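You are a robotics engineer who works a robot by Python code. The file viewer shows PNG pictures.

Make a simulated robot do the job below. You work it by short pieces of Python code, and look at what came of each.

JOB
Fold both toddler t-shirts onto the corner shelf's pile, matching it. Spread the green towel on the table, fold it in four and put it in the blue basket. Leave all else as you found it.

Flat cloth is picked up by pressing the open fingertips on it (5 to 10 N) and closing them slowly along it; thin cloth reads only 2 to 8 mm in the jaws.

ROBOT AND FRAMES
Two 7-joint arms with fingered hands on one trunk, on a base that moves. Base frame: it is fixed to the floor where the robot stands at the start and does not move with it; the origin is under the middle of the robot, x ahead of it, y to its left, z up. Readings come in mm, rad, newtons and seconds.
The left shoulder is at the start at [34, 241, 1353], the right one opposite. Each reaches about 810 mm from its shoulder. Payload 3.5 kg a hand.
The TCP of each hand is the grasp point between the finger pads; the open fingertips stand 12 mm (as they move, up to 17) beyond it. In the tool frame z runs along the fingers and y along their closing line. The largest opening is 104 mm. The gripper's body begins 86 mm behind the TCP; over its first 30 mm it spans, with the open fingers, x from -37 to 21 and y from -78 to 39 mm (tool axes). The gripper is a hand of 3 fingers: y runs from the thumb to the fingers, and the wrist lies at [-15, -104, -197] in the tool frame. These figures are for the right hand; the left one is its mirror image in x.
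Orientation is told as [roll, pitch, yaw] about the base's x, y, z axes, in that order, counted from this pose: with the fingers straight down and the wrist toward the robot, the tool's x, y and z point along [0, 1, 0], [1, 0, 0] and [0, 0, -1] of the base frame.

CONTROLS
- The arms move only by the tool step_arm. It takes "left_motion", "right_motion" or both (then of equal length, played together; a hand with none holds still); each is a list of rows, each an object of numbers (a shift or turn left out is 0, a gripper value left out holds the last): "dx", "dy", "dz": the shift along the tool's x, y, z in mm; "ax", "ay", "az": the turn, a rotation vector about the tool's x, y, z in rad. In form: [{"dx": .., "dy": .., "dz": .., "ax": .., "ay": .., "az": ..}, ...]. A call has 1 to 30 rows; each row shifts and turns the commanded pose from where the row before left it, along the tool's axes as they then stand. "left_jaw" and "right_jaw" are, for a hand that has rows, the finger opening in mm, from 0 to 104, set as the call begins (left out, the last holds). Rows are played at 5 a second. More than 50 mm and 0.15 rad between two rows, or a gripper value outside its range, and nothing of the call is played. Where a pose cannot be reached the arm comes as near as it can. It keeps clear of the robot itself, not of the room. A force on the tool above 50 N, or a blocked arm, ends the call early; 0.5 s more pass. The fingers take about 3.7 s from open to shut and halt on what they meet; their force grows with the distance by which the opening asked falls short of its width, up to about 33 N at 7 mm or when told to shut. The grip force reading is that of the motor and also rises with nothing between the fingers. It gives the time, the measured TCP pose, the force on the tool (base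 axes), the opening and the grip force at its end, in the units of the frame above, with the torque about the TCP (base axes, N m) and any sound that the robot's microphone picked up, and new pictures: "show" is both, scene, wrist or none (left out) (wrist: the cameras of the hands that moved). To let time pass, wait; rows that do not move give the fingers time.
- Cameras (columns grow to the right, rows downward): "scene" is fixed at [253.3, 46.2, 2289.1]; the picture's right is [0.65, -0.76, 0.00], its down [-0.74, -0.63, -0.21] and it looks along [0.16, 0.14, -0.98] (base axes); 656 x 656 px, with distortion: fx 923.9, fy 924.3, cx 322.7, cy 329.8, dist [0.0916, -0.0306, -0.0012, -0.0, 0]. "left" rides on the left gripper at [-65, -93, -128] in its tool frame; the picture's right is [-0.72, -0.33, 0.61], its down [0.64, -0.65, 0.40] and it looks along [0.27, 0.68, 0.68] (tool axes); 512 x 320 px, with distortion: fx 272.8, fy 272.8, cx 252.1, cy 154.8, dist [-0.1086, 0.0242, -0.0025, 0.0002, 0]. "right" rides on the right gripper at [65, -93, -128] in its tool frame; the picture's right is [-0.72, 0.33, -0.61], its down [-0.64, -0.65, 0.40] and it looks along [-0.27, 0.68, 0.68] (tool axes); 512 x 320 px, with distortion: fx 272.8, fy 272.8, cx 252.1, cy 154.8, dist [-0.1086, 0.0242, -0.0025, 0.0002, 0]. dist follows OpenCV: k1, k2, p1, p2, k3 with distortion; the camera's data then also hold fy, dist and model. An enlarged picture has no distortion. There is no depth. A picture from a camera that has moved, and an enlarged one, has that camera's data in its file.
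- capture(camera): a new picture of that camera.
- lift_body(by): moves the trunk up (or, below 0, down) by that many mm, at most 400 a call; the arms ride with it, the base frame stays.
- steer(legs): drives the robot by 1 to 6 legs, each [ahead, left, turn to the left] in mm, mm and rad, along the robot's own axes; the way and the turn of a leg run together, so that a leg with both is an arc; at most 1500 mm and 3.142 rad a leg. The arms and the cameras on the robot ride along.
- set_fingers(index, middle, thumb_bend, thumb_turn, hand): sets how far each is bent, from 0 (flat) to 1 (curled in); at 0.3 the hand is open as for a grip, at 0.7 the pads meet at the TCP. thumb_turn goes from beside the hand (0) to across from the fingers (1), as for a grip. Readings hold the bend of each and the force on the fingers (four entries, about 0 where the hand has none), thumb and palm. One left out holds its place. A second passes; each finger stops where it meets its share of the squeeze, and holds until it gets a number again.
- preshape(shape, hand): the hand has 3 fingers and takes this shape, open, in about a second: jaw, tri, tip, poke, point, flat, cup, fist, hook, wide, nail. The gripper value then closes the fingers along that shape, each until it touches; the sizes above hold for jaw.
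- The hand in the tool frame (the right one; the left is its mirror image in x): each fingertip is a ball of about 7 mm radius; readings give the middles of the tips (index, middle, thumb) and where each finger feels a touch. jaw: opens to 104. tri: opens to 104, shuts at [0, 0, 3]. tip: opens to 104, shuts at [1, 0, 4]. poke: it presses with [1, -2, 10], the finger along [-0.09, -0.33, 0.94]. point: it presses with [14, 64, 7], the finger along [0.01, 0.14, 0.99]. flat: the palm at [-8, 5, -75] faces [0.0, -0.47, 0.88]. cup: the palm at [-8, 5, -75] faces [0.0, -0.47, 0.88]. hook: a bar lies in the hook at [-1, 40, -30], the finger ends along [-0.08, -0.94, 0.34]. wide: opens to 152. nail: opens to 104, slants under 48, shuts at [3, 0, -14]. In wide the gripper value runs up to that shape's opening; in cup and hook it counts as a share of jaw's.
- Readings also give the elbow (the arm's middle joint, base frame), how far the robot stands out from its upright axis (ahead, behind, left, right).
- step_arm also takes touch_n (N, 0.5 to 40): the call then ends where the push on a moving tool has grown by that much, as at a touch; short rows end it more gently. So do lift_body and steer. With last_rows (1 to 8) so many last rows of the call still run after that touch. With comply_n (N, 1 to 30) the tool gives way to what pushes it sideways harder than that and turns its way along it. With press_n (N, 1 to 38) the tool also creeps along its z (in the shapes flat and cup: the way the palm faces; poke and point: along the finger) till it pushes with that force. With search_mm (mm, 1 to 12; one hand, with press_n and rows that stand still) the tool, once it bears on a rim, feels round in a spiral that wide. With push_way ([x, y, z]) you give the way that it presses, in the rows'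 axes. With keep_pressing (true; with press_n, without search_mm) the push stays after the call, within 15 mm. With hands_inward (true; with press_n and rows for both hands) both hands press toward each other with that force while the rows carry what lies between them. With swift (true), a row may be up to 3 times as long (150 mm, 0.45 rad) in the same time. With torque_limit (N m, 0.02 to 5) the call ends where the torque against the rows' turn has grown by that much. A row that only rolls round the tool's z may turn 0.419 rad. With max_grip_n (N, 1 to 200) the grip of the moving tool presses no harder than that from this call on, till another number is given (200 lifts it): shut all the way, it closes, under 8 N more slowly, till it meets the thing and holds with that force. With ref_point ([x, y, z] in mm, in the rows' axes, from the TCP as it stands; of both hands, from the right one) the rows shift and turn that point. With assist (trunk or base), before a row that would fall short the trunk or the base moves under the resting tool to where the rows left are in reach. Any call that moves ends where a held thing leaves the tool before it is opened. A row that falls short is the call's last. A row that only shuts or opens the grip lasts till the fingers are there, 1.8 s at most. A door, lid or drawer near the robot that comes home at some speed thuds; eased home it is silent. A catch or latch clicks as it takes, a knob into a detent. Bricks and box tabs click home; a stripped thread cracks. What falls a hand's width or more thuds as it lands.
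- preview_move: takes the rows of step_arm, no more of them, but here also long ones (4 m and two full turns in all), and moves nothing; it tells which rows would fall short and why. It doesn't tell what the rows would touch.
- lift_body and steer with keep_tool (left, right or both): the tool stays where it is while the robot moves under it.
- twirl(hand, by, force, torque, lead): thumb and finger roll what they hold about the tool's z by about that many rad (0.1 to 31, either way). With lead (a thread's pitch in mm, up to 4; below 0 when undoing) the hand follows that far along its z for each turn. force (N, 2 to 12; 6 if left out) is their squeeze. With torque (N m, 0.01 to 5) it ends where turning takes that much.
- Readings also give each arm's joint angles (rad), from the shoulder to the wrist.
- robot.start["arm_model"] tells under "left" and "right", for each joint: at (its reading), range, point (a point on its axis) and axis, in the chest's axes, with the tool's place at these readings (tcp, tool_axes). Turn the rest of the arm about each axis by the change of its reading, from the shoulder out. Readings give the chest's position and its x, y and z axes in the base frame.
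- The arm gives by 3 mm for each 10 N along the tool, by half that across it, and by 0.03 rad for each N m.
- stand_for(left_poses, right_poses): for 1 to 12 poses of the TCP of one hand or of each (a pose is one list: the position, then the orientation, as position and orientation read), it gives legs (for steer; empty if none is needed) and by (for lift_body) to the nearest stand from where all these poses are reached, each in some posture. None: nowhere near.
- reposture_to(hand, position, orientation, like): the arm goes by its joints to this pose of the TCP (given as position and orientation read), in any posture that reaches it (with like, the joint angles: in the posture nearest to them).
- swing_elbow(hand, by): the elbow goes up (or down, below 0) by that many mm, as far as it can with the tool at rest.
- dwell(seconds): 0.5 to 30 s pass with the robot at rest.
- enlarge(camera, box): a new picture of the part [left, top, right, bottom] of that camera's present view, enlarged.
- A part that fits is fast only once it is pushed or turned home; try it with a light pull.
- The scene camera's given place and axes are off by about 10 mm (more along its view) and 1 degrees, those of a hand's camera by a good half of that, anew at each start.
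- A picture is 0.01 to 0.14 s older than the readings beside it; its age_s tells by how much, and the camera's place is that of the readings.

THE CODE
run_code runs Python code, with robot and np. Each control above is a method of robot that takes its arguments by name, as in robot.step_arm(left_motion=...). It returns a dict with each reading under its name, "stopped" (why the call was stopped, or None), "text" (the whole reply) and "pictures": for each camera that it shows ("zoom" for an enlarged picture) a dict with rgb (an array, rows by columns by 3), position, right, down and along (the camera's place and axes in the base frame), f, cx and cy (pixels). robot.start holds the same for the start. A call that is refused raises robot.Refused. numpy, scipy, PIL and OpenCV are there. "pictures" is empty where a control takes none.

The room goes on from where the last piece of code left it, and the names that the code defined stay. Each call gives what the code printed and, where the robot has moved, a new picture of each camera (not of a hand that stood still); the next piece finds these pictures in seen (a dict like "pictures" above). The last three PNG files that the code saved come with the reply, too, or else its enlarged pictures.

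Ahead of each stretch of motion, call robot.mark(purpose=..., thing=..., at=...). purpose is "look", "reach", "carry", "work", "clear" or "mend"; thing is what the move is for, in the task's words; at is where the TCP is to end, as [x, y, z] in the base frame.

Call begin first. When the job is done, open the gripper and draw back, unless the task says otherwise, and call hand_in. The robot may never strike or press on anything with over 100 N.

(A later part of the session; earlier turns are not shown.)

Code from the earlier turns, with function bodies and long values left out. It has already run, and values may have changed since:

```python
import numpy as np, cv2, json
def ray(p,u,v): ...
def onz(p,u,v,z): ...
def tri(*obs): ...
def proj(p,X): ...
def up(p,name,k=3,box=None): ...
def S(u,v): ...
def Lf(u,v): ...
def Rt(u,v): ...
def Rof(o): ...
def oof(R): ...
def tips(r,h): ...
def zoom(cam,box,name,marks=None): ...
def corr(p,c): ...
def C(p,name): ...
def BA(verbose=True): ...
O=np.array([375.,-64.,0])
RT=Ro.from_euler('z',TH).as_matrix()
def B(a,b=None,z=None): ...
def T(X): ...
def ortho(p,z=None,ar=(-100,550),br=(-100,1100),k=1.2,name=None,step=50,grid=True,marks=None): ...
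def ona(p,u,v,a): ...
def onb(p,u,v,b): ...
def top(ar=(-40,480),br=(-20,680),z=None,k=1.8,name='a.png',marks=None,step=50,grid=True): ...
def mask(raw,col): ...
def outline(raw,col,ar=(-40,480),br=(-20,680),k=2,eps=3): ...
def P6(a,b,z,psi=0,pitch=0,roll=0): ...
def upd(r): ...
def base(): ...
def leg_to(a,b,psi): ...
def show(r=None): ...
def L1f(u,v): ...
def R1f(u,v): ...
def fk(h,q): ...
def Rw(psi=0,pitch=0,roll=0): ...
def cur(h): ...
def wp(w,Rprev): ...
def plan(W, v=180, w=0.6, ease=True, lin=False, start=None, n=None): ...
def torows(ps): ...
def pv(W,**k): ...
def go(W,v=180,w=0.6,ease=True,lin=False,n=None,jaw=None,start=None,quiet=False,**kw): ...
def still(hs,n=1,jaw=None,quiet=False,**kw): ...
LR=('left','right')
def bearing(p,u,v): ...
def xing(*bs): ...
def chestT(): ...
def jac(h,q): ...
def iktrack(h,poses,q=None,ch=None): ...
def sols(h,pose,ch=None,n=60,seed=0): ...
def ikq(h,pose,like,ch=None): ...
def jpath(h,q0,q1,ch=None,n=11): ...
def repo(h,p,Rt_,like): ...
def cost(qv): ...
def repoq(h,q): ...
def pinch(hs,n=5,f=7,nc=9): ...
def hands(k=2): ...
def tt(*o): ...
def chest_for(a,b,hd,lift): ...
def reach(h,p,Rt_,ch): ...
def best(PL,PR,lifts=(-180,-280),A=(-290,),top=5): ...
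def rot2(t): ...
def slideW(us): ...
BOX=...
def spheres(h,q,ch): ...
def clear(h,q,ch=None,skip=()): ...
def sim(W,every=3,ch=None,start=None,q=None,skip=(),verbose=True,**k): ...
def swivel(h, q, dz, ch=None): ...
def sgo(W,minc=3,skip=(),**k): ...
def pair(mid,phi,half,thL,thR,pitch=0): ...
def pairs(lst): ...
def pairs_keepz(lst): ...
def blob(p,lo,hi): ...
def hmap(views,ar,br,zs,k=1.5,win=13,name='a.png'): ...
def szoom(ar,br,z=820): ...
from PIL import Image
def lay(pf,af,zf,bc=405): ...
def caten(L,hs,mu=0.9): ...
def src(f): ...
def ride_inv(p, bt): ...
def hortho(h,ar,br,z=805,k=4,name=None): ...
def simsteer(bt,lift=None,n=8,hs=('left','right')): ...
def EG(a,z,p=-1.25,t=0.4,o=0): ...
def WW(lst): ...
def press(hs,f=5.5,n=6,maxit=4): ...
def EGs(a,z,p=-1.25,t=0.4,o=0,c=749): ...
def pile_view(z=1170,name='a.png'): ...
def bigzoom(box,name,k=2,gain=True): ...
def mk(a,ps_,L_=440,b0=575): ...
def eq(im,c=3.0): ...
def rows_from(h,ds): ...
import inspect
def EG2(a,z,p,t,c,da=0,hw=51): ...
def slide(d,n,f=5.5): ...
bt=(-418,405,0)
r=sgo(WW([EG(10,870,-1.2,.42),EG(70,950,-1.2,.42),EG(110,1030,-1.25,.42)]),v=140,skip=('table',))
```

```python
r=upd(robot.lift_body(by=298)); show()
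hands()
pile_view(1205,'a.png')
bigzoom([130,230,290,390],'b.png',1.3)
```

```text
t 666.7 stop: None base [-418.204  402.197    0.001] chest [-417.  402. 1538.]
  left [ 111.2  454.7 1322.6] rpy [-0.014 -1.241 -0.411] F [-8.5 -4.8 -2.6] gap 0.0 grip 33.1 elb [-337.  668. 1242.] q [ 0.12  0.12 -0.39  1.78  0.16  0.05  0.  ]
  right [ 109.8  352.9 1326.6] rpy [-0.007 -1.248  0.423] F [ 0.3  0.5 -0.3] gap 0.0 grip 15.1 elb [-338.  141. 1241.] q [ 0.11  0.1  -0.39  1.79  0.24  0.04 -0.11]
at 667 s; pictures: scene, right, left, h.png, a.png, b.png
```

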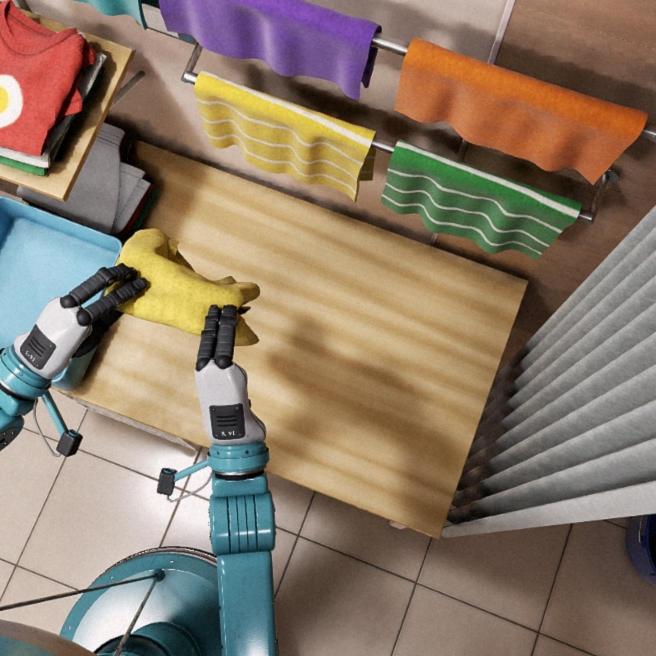

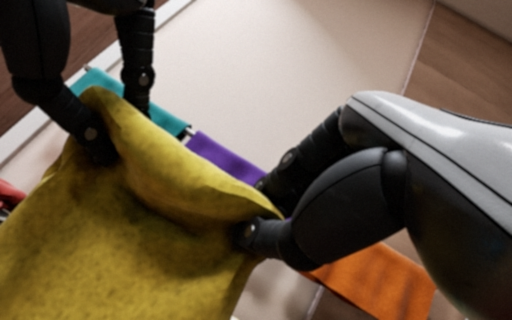

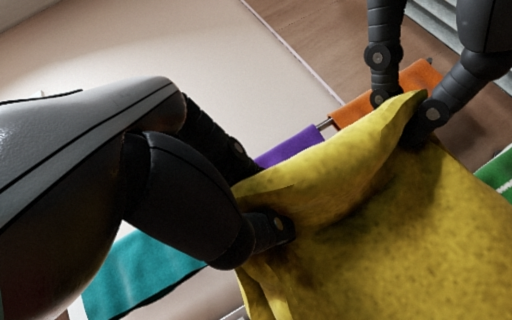

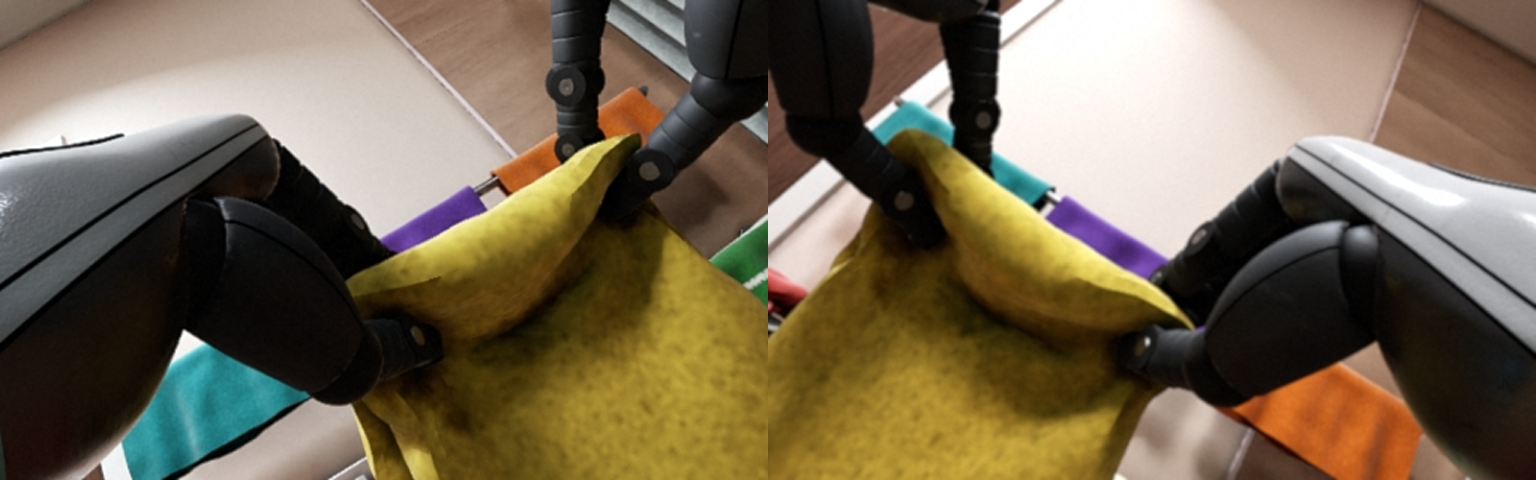

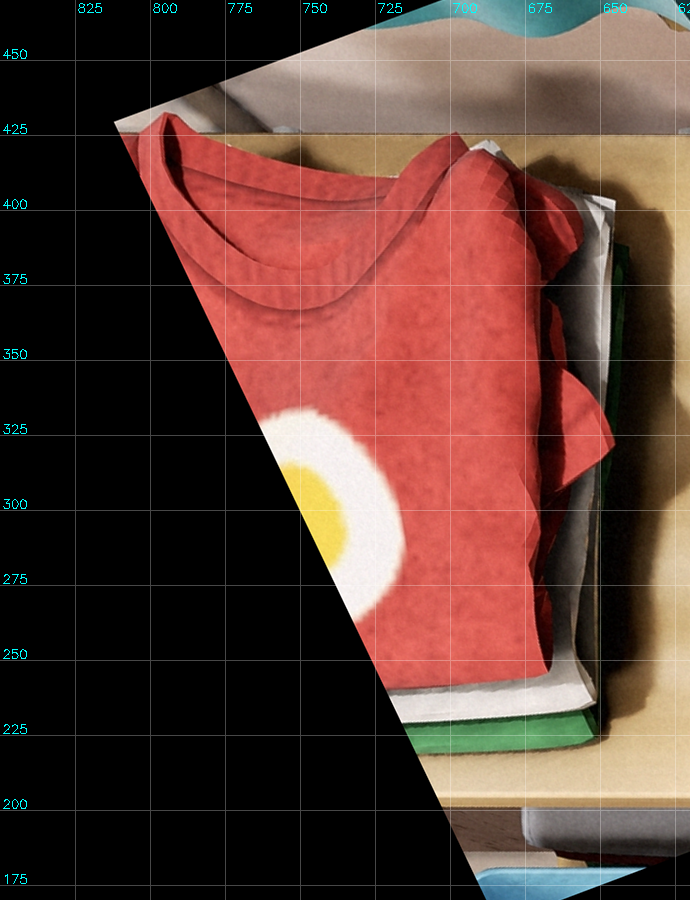

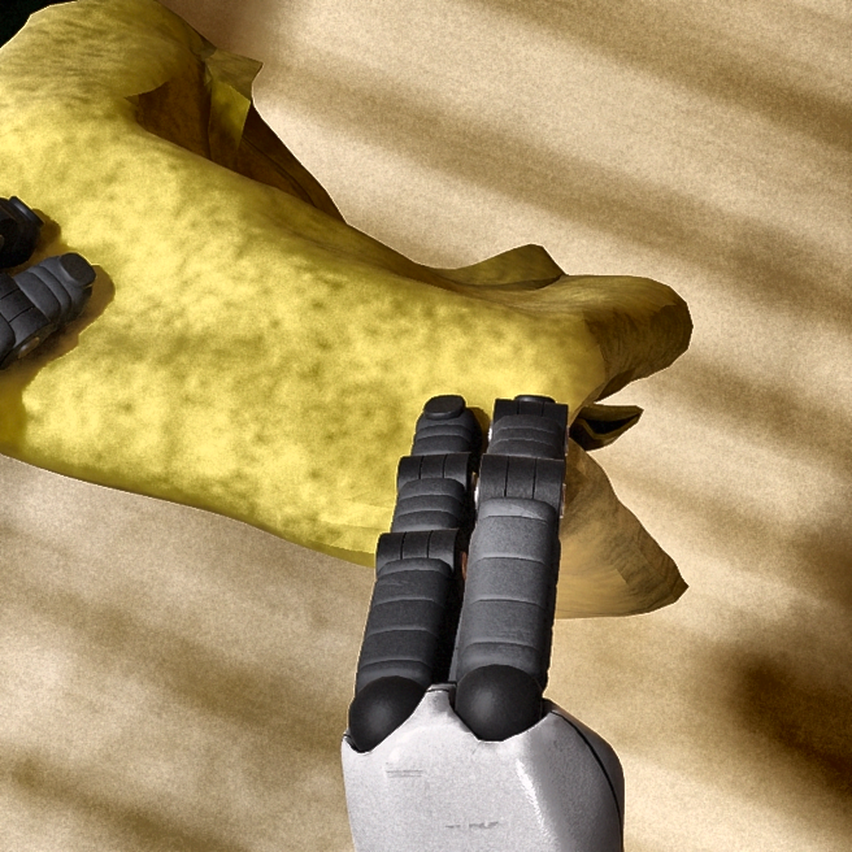

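```python
zb=robot.enlarge(camera='scene',box=[100,200,290,390])['pictures']['zoom']; Image.fromarray(zb['rgb']).save('a.png')
p=C(zb,'scene'); k=656/190
for nm,(u,v) in {'hemR':(259,340),'shR':(260,288),'neckR':(232,276),'neckL':(179,242),'shL':(150,228),'slv':(250,307)}.items():
    print(nm,[T(onz(p,(u-100)*k,(v-200)*k,z)).round(0) if False else None for z in ()],[ (T(onz(p,(u-100)*k,(v-200)*k,z+O[2]*0))).round(0) for z in (1175,1200,1230)])
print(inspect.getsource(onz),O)
```

```text
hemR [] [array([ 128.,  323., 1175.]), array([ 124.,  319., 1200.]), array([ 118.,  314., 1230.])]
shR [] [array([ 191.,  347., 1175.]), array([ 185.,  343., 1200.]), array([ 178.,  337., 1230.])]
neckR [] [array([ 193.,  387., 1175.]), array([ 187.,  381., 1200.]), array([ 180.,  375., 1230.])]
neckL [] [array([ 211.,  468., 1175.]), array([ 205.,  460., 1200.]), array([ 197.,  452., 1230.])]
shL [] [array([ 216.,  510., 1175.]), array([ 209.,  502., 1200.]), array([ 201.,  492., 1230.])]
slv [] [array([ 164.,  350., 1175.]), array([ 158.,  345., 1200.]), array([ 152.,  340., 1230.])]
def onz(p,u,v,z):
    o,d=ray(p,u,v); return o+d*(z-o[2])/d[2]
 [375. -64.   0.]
at 667 s; pictures: a.png
```

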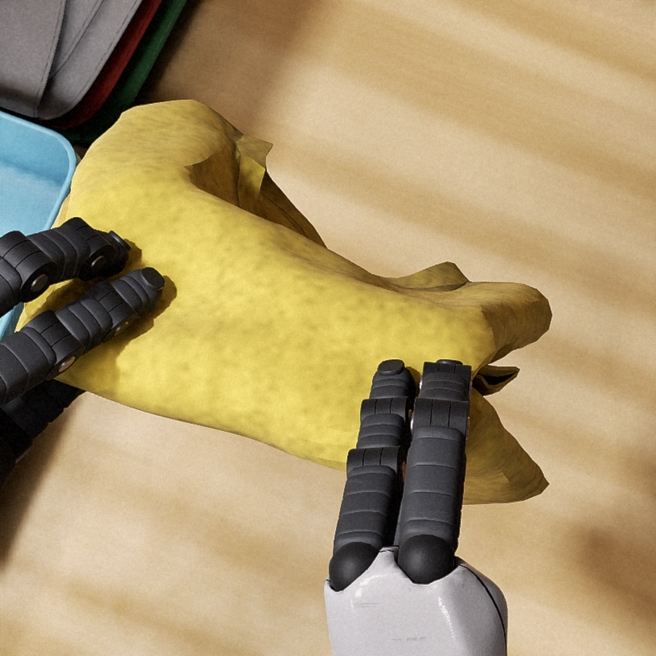

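```python
BOX['pile']=([230,662,1137],[430,835,1210])
r=sgo({'left':[(114,455,1378,-0.42,-1.33,0)],'right':[(112,353,1378,0.42,-1.33,0)]},v=120,quiet=True)
bt=(-284,744,0)
r=upd(robot.steer(legs=[leg_to(*bt)])); show()
hands()
pile_view(1205,'a.png')
```

```text
left min clearance (260, 'wrist', 'pile') row 0 of 4 max err 0 end q [ 0.16  0.1  -0.37  1.86  0.16  0.02 -0.  ] elb [-324.  662. 1244.]
right min clearance (261, 'wrist', 'curtain') row 2 of 4 max err 0 end q [ 0.15  0.09 -0.38  1.86  0.25  0.01 -0.1 ] elb [-326.  145. 1243.]
t 671.1 stop: None base [-286.166  739.887   -0.002] chest [-282.  743. 1538.]
  left [ 249.8  796.4 1379. ] rpy [-0.002 -1.33  -0.415] F [-8.8 -5.1 -2.3] gap 0.0 grip 32.5 elb [-189. 1002. 1244.] q [ 0.16  0.1  -0.37  1.86  0.16  0.01  0.  ]
  right [ 247.   693.8 1379. ] rpy [-0.007 -1.328  0.423] F [-0.4  0.3  0.9] gap 0.0 grip 14.8 elb [-192.  486. 1243.] q [ 0.15  0.08 -0.37  1.87  0.24  0.   -0.1 ]
at 672 s; pictures: scene, right, left, h.png, a.png
```

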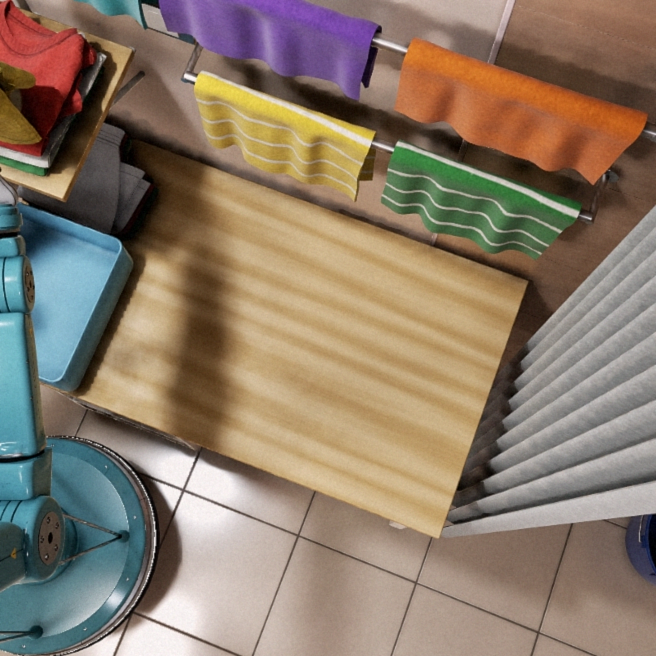

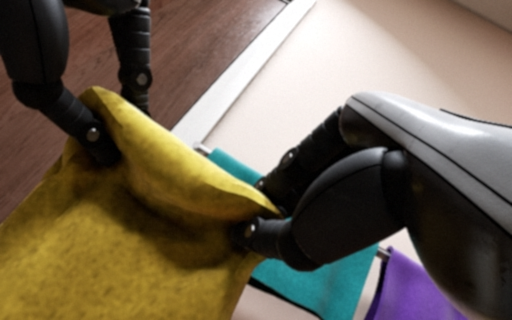

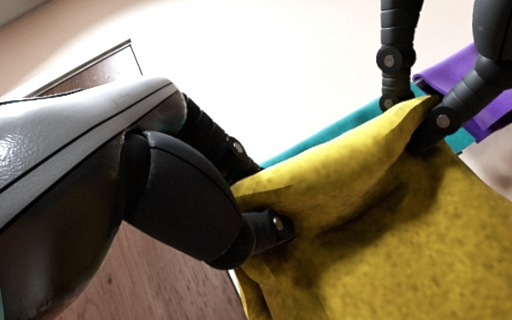

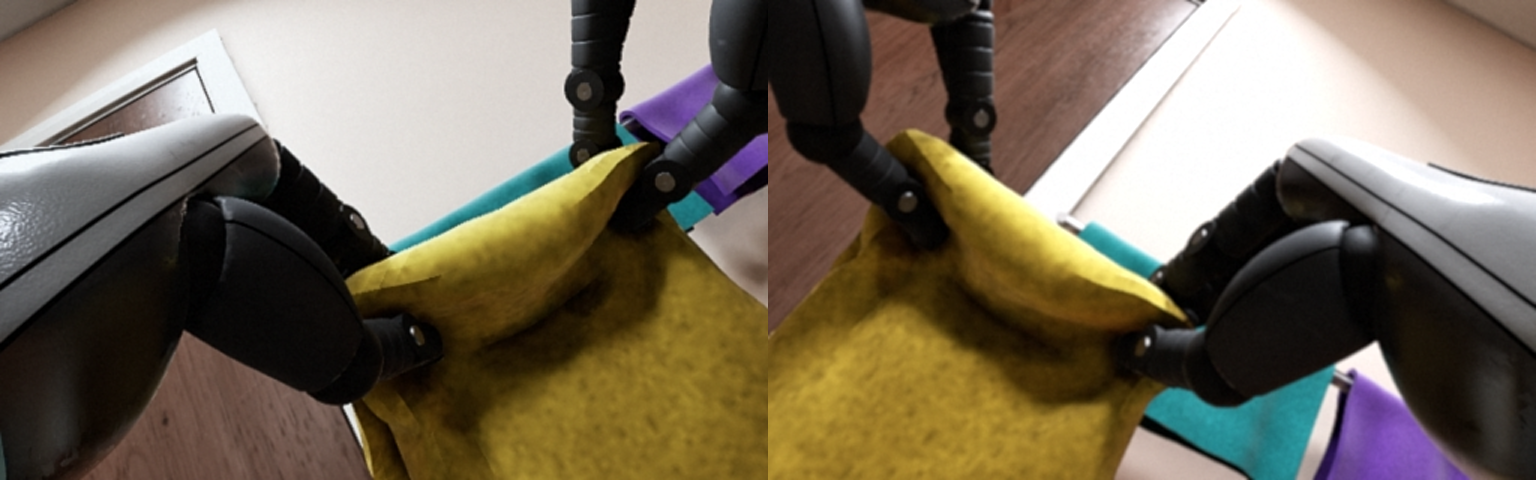

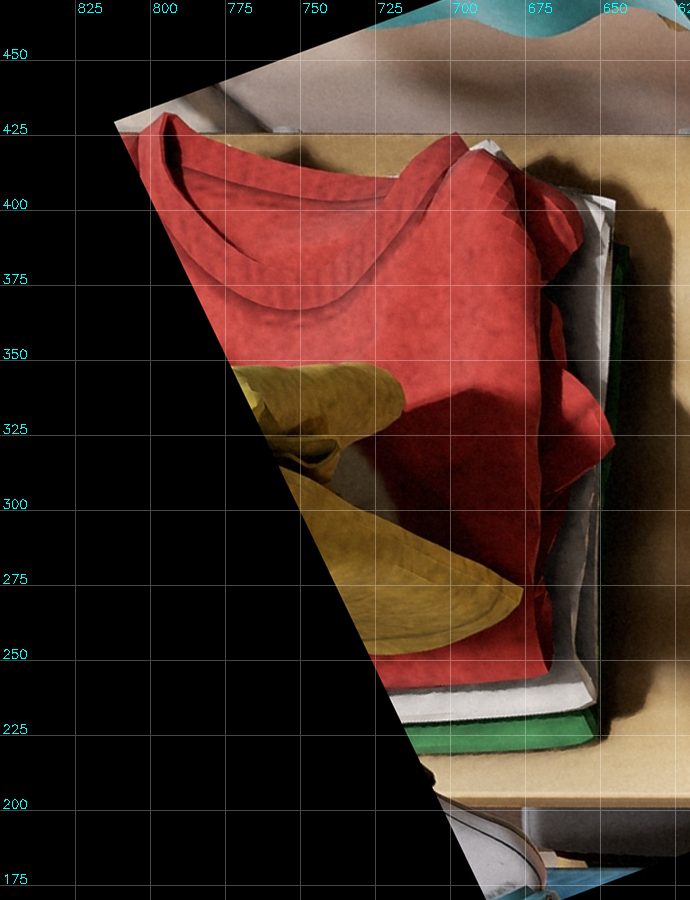

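```python
pl_=robot.capture(camera='left')['pictures']['left'];pr_=robot.capture(camera='right')['pictures']['right']
zs=robot.enlarge(camera='scene',box=[0,0,210,210])['pictures']['zoom']; k=656/210
Image.fromarray(zs['rgb']).save('a.png')
print(tt((pl_,'left',460,151),(zs,'scene',146*k,29*k)))
for u,v in ((250,279),(280,294),(310,311)):
    print([ona(C(pr_,'right'),u,v,a) for a in (375,385,395)])
for u,v in ((80,3),(100,8),(120,17),(135,22)):
    print([ona(C(zs,'scene'),u*k,v*k,a) for a in (375,385,395)])
# hem corner from two hand places
o1,d1=ray(C(zb,'scene'),(259-100)*656/190,(340-200)*656/190); o2,d2=ray(C(zs,'scene'),41.5*k,139*k)
o1=T(o1)-np.array([109.8,352.9,1326.6]); o2=T(o2)-np.array([247,693.8,1379]); d1=d1@RT; d2=d2@RT
s=np.linalg.lstsq(np.stack([d1,-d2],1),o2-o1,rcond=None)[0]; print(o1+s[0]*d1,o2+s[1]*d2)
```

```text
(array([ 390.,  555., 1360.]), [9.8, 9.8])
[array([ 375.,  663., 1360.]), array([ 385.,  662., 1361.]), array([ 395.,  661., 1363.])]
[array([ 375.,  629., 1362.]), array([ 385.,  627., 1364.]), array([ 395.,  625., 1365.])]
[array([ 375.,  595., 1362.]), array([ 385.,  591., 1364.]), array([ 395.,  588., 1365.])]
[array([ 375.,  618., 1384.]), array([ 385.,  628., 1363.]), array([ 395.,  639., 1343.])]
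[array([ 375.,  592., 1388.]), array([ 385.,  602., 1368.]), array([ 395.,  612., 1347.])]
[array([ 375.,  569., 1383.]), array([ 385.,  579., 1363.]), array([ 395.,  588., 1342.])]
[array([ 375.,  551., 1383.]), array([ 385.,  560., 1363.]), array([ 395.,  569., 1342.])]
[  18.648  -29.204 -153.998] [  14.671  -27.588 -154.454]
at 672 s; pictures: a.png
```

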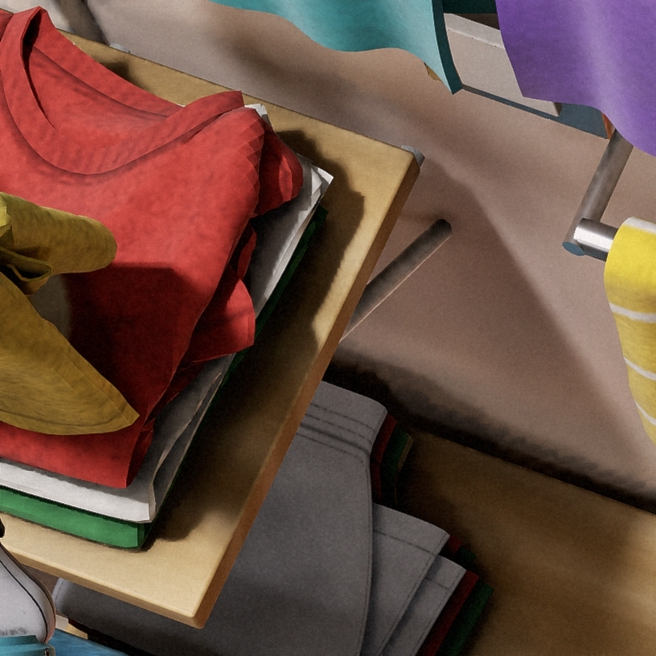

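```python
def ES(a,z,p,t=0.42,o=0,c=746,da=1.5): return (a+da,c+51+o,z,-t,p,0),(a-da,c-51-o,z,t,p,0)
r=sgo(WW([ES(320,1378,-1.35),ES(369,1370,-1.35)]),v=90,skip=('upper',),quiet=True)
pile_view(1205,'b.png')
r=sgo(WW([ES(362,1354,-1.35),ES(332,1338,-1.33),ES(290,1318,-1.3)]),v=70,skip=('upper',))
hands()
pile_view(1205,'a.png')
```

```text
left min clearance (68, 'wrist', 'pile') row 8 of 8 max err 0 end q [ 0.56  0.09 -0.45  1.25  0.22  0.27  0.09] elb [ -81.  998. 1295.]
right min clearance (71, 'wrist', 'pile') row 8 of 8 max err 0 end q [ 0.56  0.09 -0.47  1.26  0.31  0.27  0.01] elb [ -82.  488. 1294.]
left min clearance (59, 'wrist', 'pile') row 2 of 9 max err 0 end q [ 0.26  0.12 -0.42  1.54  0.19  0.22  0.03] elb [-159. 1007. 1254.]
right min clearance (61, 'cam', 'pile') row 3 of 9 max err 0 end q [ 0.26  0.11 -0.43  1.54  0.27  0.21 -0.07] elb [-160.  480. 1253.]
t 677.2 stop: None base [-286.068  740.17    -0.002] chest [-282.  742. 1538.]
  left [ 292.2  797.1 1317.6] rpy [ 0.    -1.302 -0.417] F [-8.4 -5.3 -1.5] gap 0.0 grip 33.1 elb [-159. 1005. 1253.] q [ 0.26  0.11 -0.41  1.54  0.18  0.22  0.03]
  right [ 289.2  694.7 1317.4] rpy [ 0.004 -1.305  0.417] F [0.1 0.9 1.6] gap 0.0 grip 15.0 elb [-160.  480. 1253.] q [ 0.26  0.11 -0.44  1.54  0.27  0.23 -0.06]
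at 677 s; pictures: scene, right, left, b.png, h.png, a.png
```

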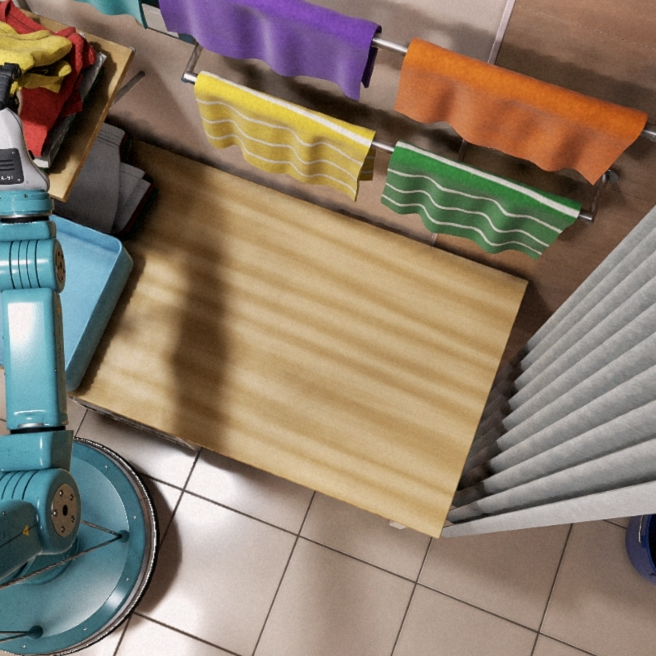

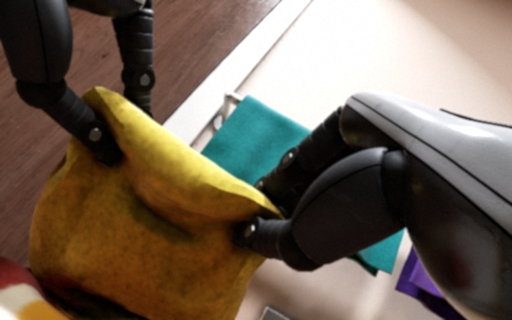

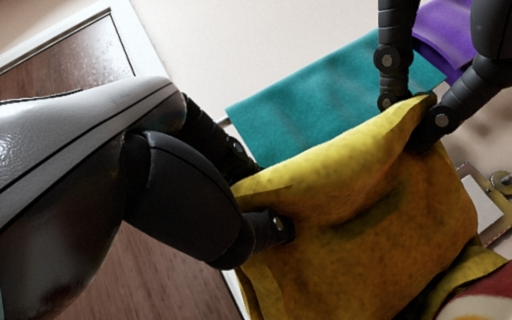

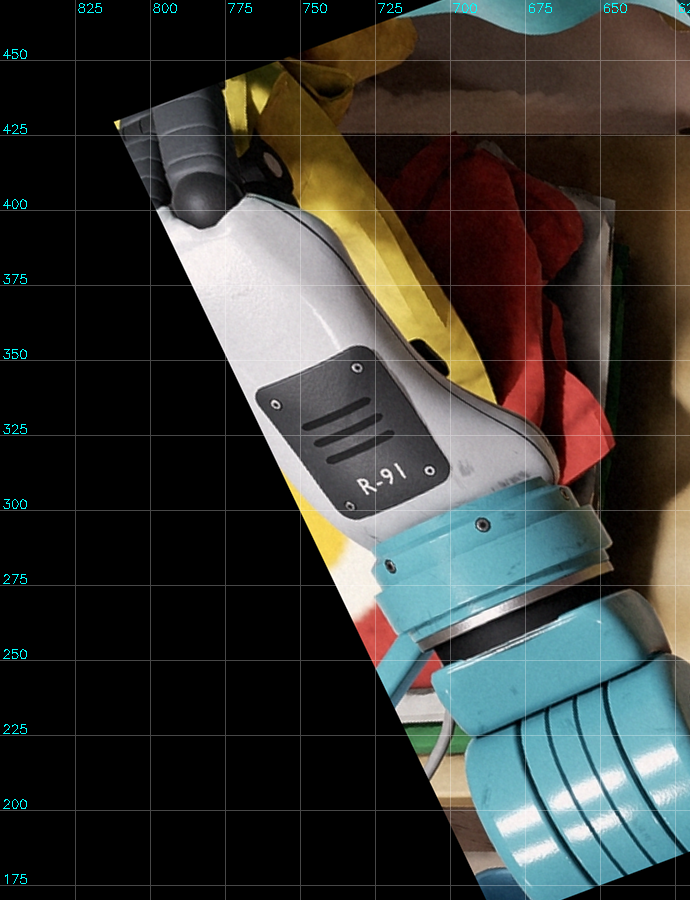

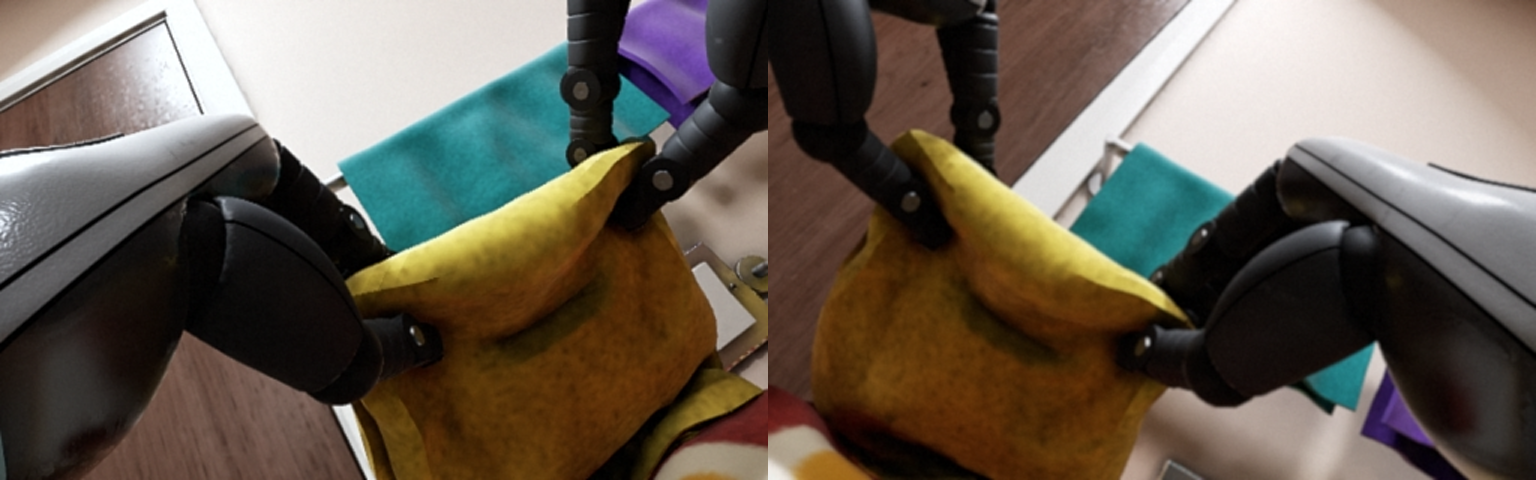

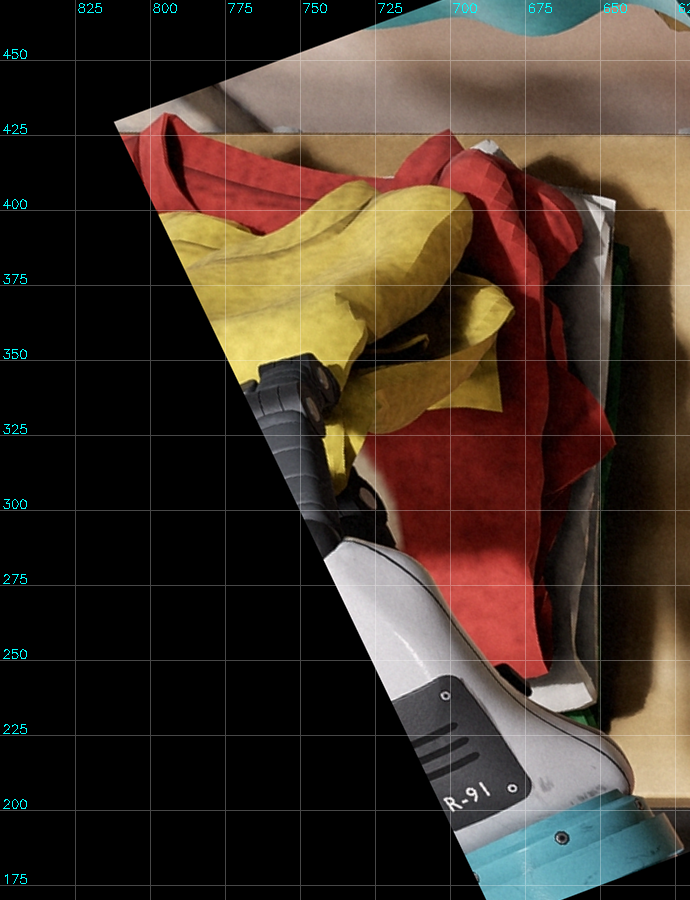

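```python
pl_=robot.capture(camera='left')['pictures']['left'];pr_=robot.capture(camera='right')['pictures']['right']
zs=robot.enlarge(camera='scene',box=[0,0,210,210])['pictures']['zoom']
uv=proj(C(zs,'scene'),[B(333,683,1205)])[0]; print(uv)
print(tt((pl_,'left',509,260),(zs,'scene',*uv)))
zl=robot.enlarge(camera='left',box=[352,200,512,320])['pictures']['zoom']; Image.fromarray(eq(zl['rgb'],2)).resize((1024,640)).save('a.png')
zr=robot.enlarge(camera='right',box=[0,200,192,320])['pictures']['zoom']; Image.fromarray(eq(zr['rgb'],2)).resize((1024,640)).save('b.png')
for u,v in ((435,305),(460,290),(490,275),(511,262)): print([ona(C(pl_,'left'),u,v,a) for a in (290,310,330)])
for u,v in ((2,257),(25,268),(45,290)): print([ona(C(pr_,'right'),u,v,a) for a in (290,310,330,350)])
```

```text
[180.217 291.749]
(array([ 331.,  680., 1213.]), [1.0, 1.0])
[array([ 290.,  752., 1229.]), array([ 310.,  745., 1224.]), array([ 330.,  738., 1219.])]
[array([ 290.,  737., 1228.]), array([ 310.,  729., 1222.]), array([ 330.,  720., 1217.])]
[array([ 290.,  720., 1225.]), array([ 310.,  709., 1219.]), array([ 330.,  698., 1214.])]
[array([ 290.,  707., 1224.]), array([ 310.,  694., 1218.]), array([ 330.,  681., 1212.])]
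[array([ 290.,  800., 1218.]), array([ 310.,  813., 1213.]), array([ 330.,  825., 1208.]), array([ 350.,  838., 1203.])]
[array([ 290.,  786., 1221.]), array([ 310.,  797., 1216.]), array([ 330.,  807., 1211.]), array([ 350.,  818., 1206.])]
[array([ 290.,  769., 1218.]), array([ 310.,  778., 1213.]), array([ 330.,  786., 1208.]), array([ 350.,  795., 1203.])]
at 677 s; pictures: a.png, b.png
```

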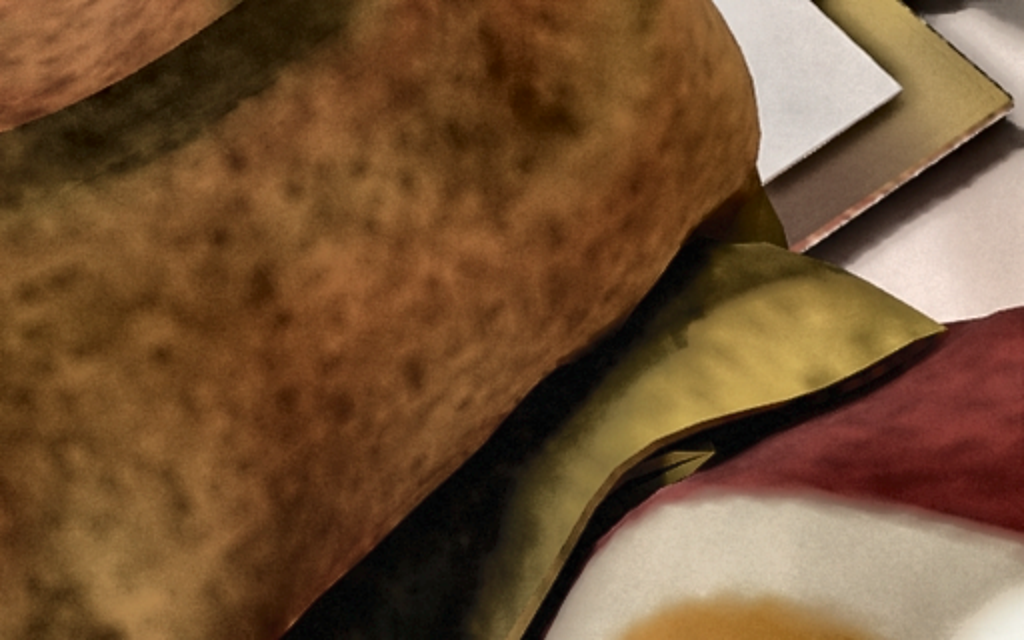

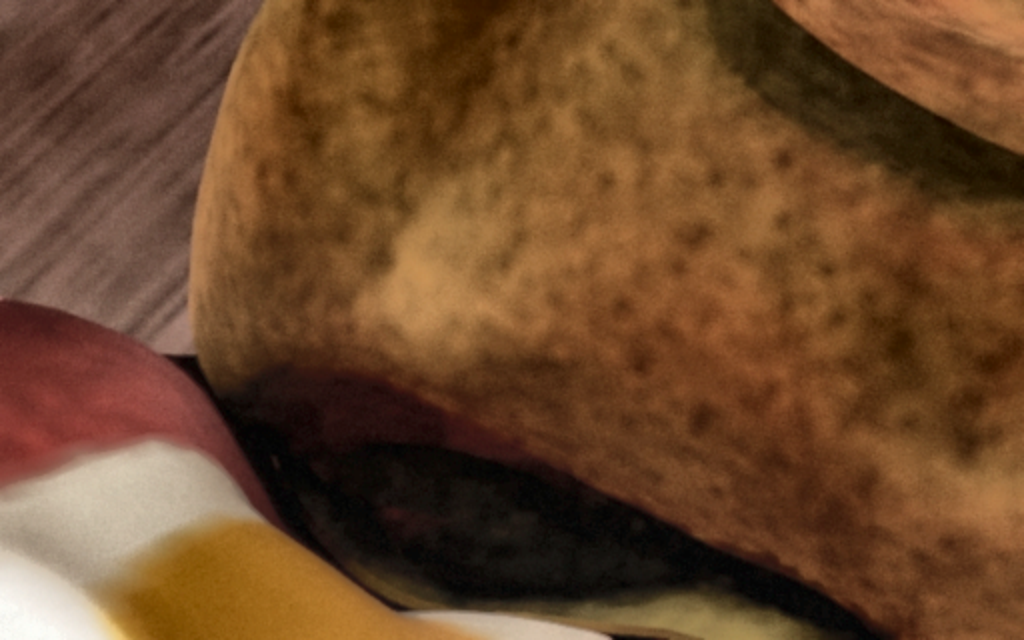

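```python
robot.mark(purpose='mend',thing='yellow t-shirt',at=list(B(369,797,1402)))
r=sgo(WW([ES(322,1375,-1.33),ES(368,1402,-1.35)]),v=80,skip=('upper',))
pile_view(1245,'b.png')
zs=robot.enlarge(camera='scene',box=[0,0,160,160])['pictures']['zoom']; Image.fromarray(eq(zs['rgb'],2)).save('a.png')
```

```text
left min clearance (76, 'wrist', 'pile') row 0 of 9 max err 0 end q [ 0.57  0.09 -0.43  1.35  0.23  0.16  0.09] elb [ -78.  999. 1297.]
right min clearance (79, 'hand', 'pile') row 0 of 9 max err 0 end q [ 0.56  0.08 -0.44  1.36  0.31  0.16 -0.  ] elb [ -79.  489. 1296.]
t 679.6 stop: None base [-286.068  740.17    -0.002] chest [-282.  742. 1538.]
  left [ 369.6  797.1 1401.8] rpy [-0.01  -1.342 -0.41 ] F [-9.  -5.  -1.9] gap 0.0 grip 32.9 elb [ -79. 1000. 1297.] q [ 0.57  0.09 -0.42  1.35  0.22  0.15  0.09]
  right [ 366.4  695.5 1402.1] rpy [-0.007 -1.344  0.43 ] F [-0.2  0.5  0.6] gap 0.0 grip 15.3 elb [ -79.  488. 1297.] q [ 0.57  0.09 -0.44  1.36  0.3   0.15  0.  ]
at 680 s; pictures: scene, right, left, b.png, a.png
```

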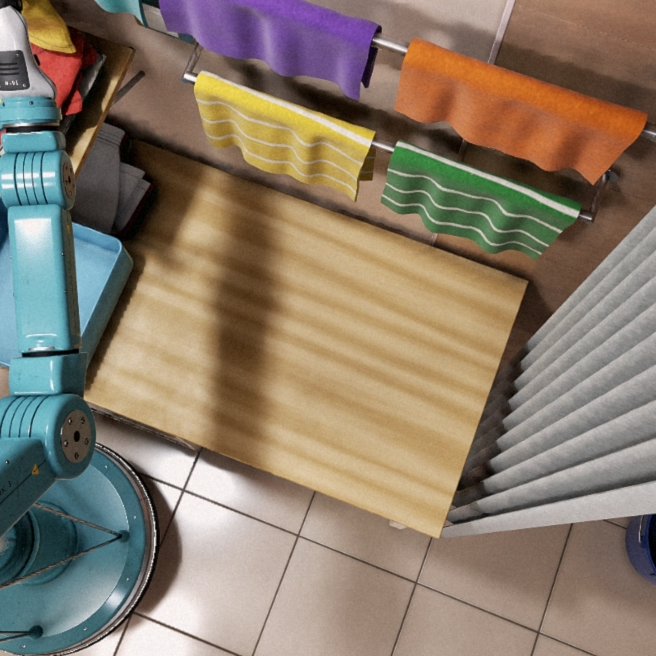

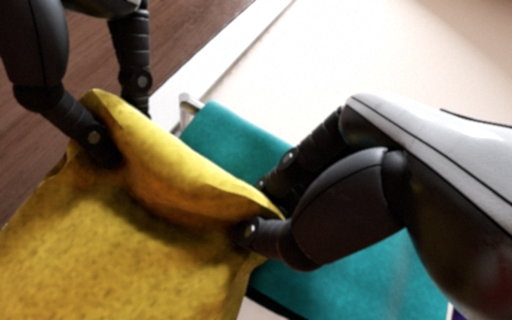

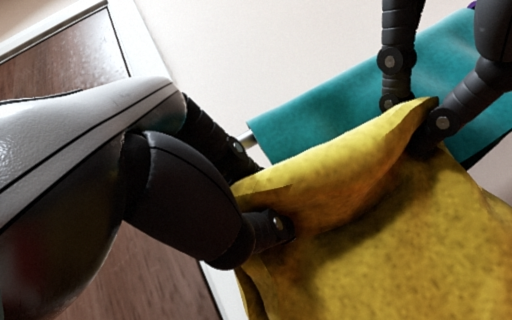

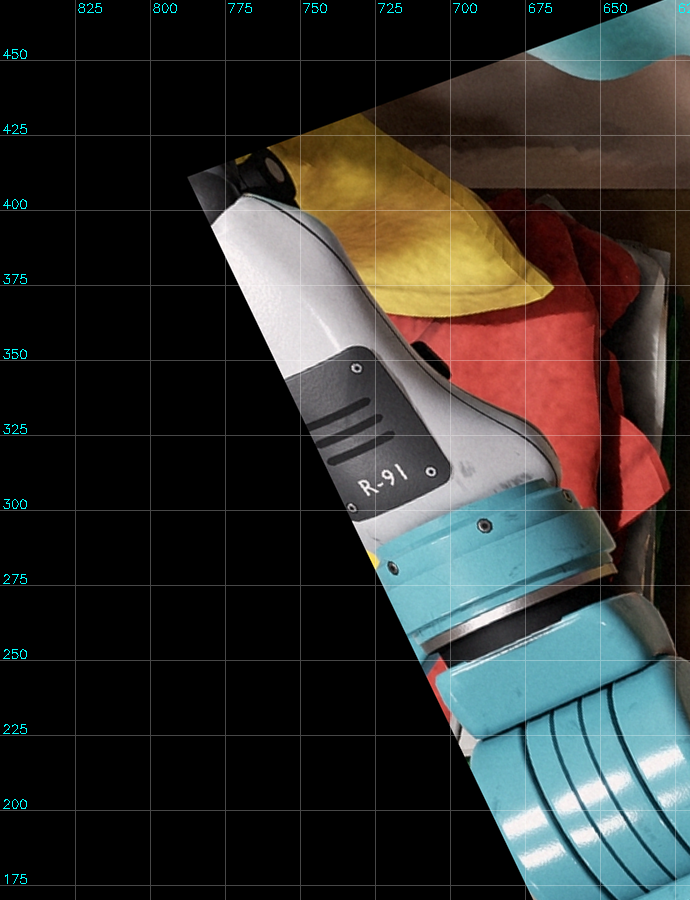

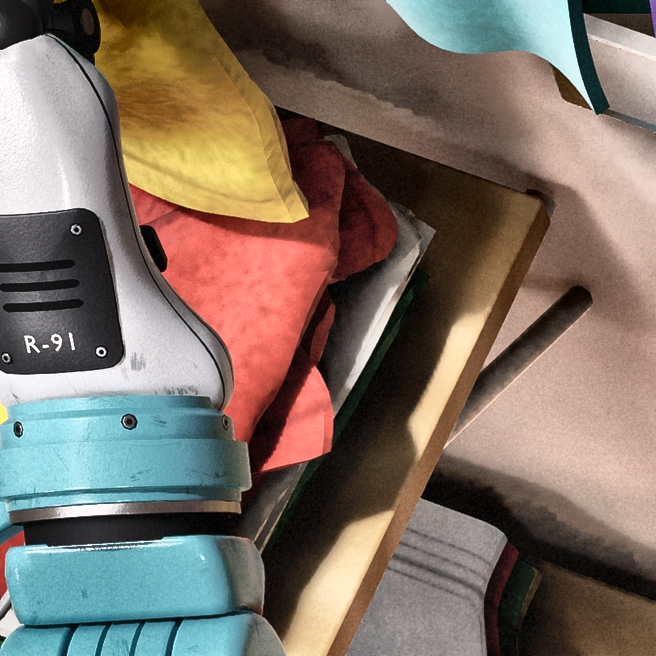

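```python
robot.mark(purpose='carry',thing='yellow t-shirt',at=list(B(273,797,1245)))
r=sgo(WW([ES(380,1388,-1.35),ES(382,1366,-1.35)]),v=50,skip=('upper',),quiet=True)
zs=robot.enlarge(camera='scene',box=[0,0,160,160])['pictures']['zoom']; Image.fromarray(eq(zs['rgb'],2)).save('b.png')
r=sgo(WW([ES(370,1354,-1.35),ES(345,1342,-1.33),ES(305,1322,-1.3)]),v=60,skip=('upper',))
hands()
pile_view(1210,'a.png')
```

```text
left min clearance (60, 'wrist', 'pile') row 6 of 6 max err 0 end q [ 0.61  0.08 -0.46  1.16  0.22  0.32  0.11] elb [ -70.  995. 1304.]
right min clearance (64, 'wrist', 'pile') row 6 of 6 max err 0 end q [ 0.6   0.08 -0.49  1.17  0.3   0.31  0.03] elb [ -70.  490. 1303.]
left min clearance (55, 'wrist', 'pile') row 2 of 9 max err 0 end q [ 0.31  0.11 -0.42  1.48  0.2   0.22  0.03] elb [-145. 1006. 1259.]
right min clearance (59, 'wrist', 'pile') row 2 of 9 max err 0 end q [ 0.31  0.11 -0.44  1.49  0.28  0.22 -0.05] elb [-146.  481. 1259.]
t 684.6 stop: None base [-286.068  740.17    -0.002] chest [-282.  742. 1538.]
  left [ 306.6  796.7 1322.3] rpy [ 0.003 -1.305 -0.422] F [-8.9 -4.3 -0.9] gap 0.0 grip 32.7 elb [-146. 1005. 1259.] q [ 0.31  0.11 -0.42  1.48  0.19  0.23  0.03]
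  right [ 303.8  695.2 1322.5] rpy [ 0.031 -1.3    0.39 ] F [-0.2  0.6  1. ] gap 0.0 grip 14.6 elb [-146.  482. 1258.] q [ 0.31  0.1  -0.44  1.49  0.28  0.22 -0.05]
at 685 s; pictures: scene, right, left, b.png, h.png, a.png
```

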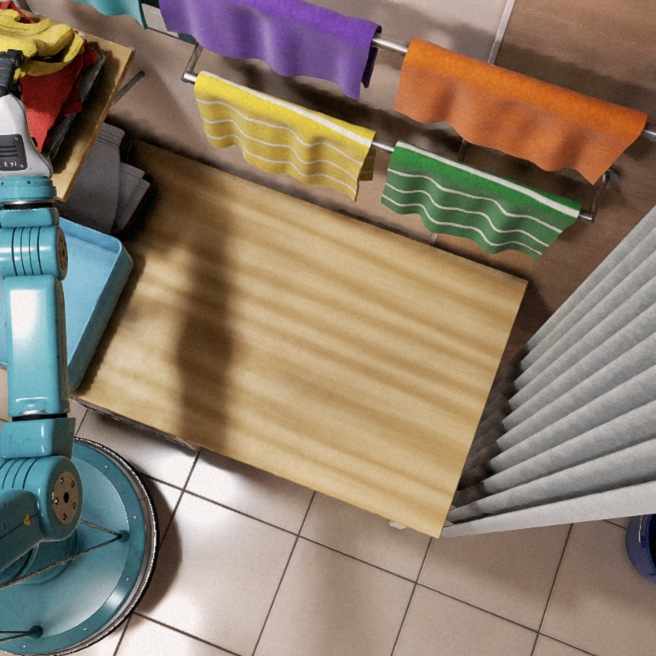

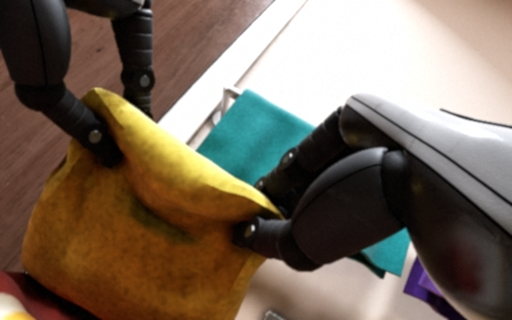

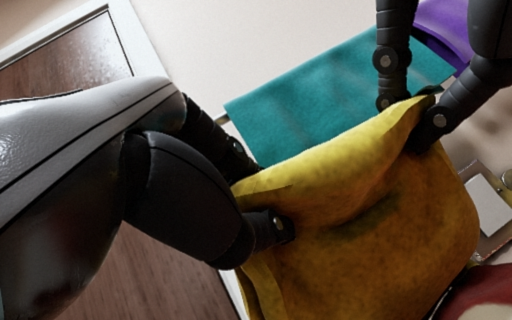

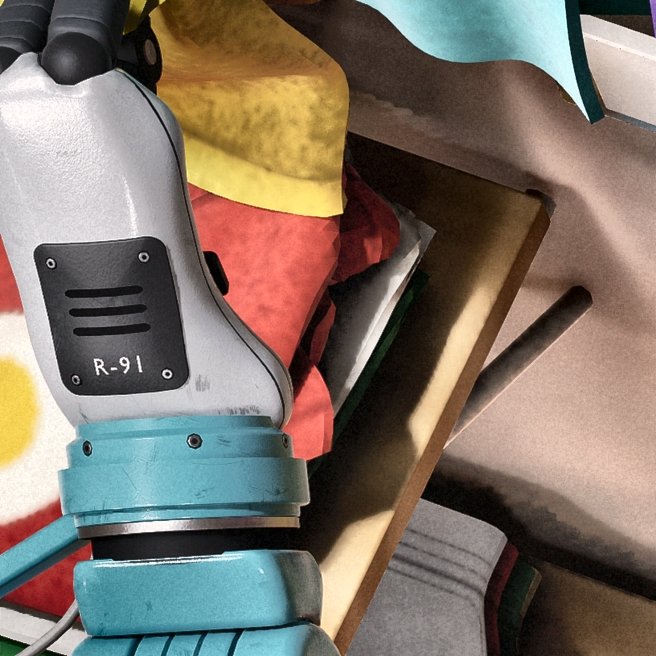

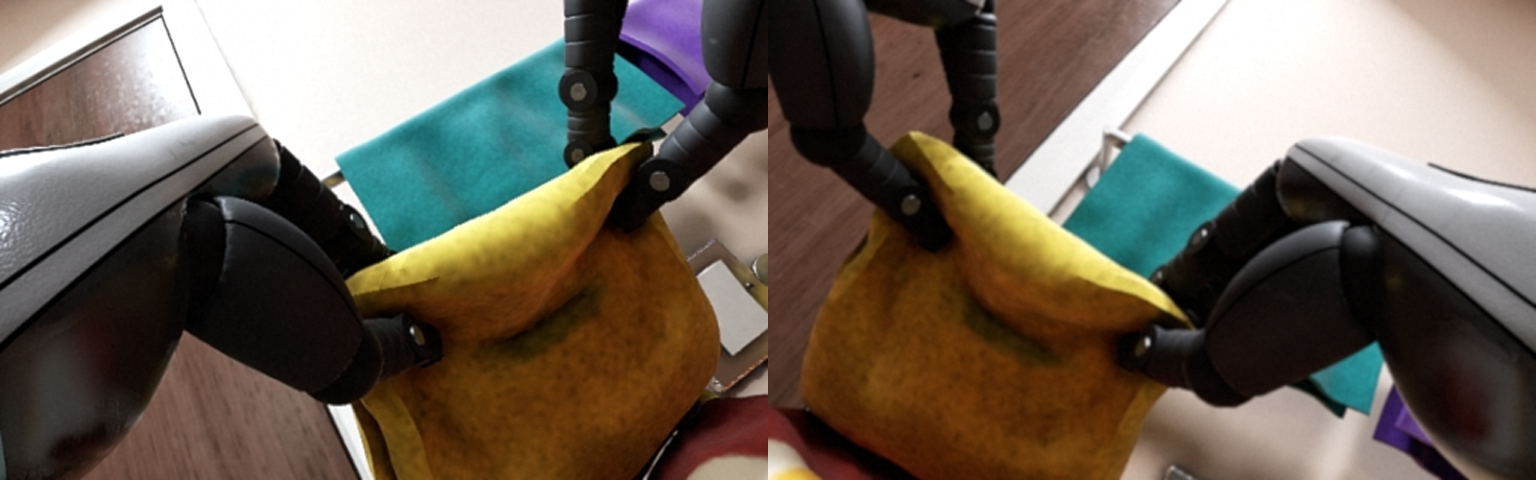

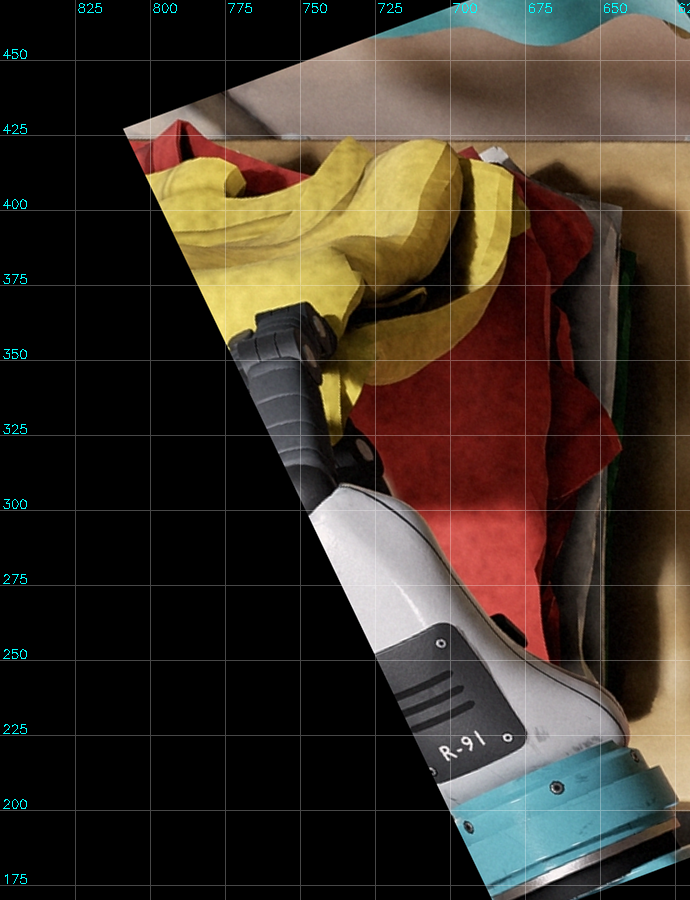

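```python
r=sgo(WW([ES(272,1300,-1.28),ES(245,1272,-1.25),ES(234,1250,-1.22)]),v=60,skip=('upper',))
hands()
pile_view(1220,'a.png')
zs=robot.enlarge(camera='scene',box=[0,0,160,160])['pictures']['zoom']; Image.fromarray(eq(zs['rgb'],2)).save('b.png')
```

```text
left min clearance (69, 'wrist', 'pile') row 0 of 10 max err 0 end q [ 0.07  0.14 -0.42  1.6   0.17  0.26 -0.02] elb [-216. 1012. 1239.]
right min clearance (73, 'wrist', 'pile') row 0 of 10 max err 0 end q [ 0.07  0.13 -0.45  1.6   0.24  0.26 -0.1 ] elb [-217.  474. 1239.]
t 687.4 stop: None base [-286.068  740.17    -0.002] chest [-282.  742. 1538.]
  left [ 235.2  797.5 1249.9] rpy [ 0.007 -1.218 -0.427] F [-8.3 -4.2 -0.9] gap 0.0 grip 32.9 elb [-217. 1013. 1240.] q [ 0.07  0.14 -0.42  1.6   0.16  0.26 -0.01]
  right [ 232.2  695.1 1249.4] rpy [-0.004 -1.227  0.419] F [-0.   0.2  0.9] gap 0.0 grip 14.8 elb [-218.  475. 1239.] q [ 0.07  0.13 -0.44  1.6   0.24  0.28 -0.1 ]
at 688 s; pictures: scene, right, left, h.png, a.png, b.png
```

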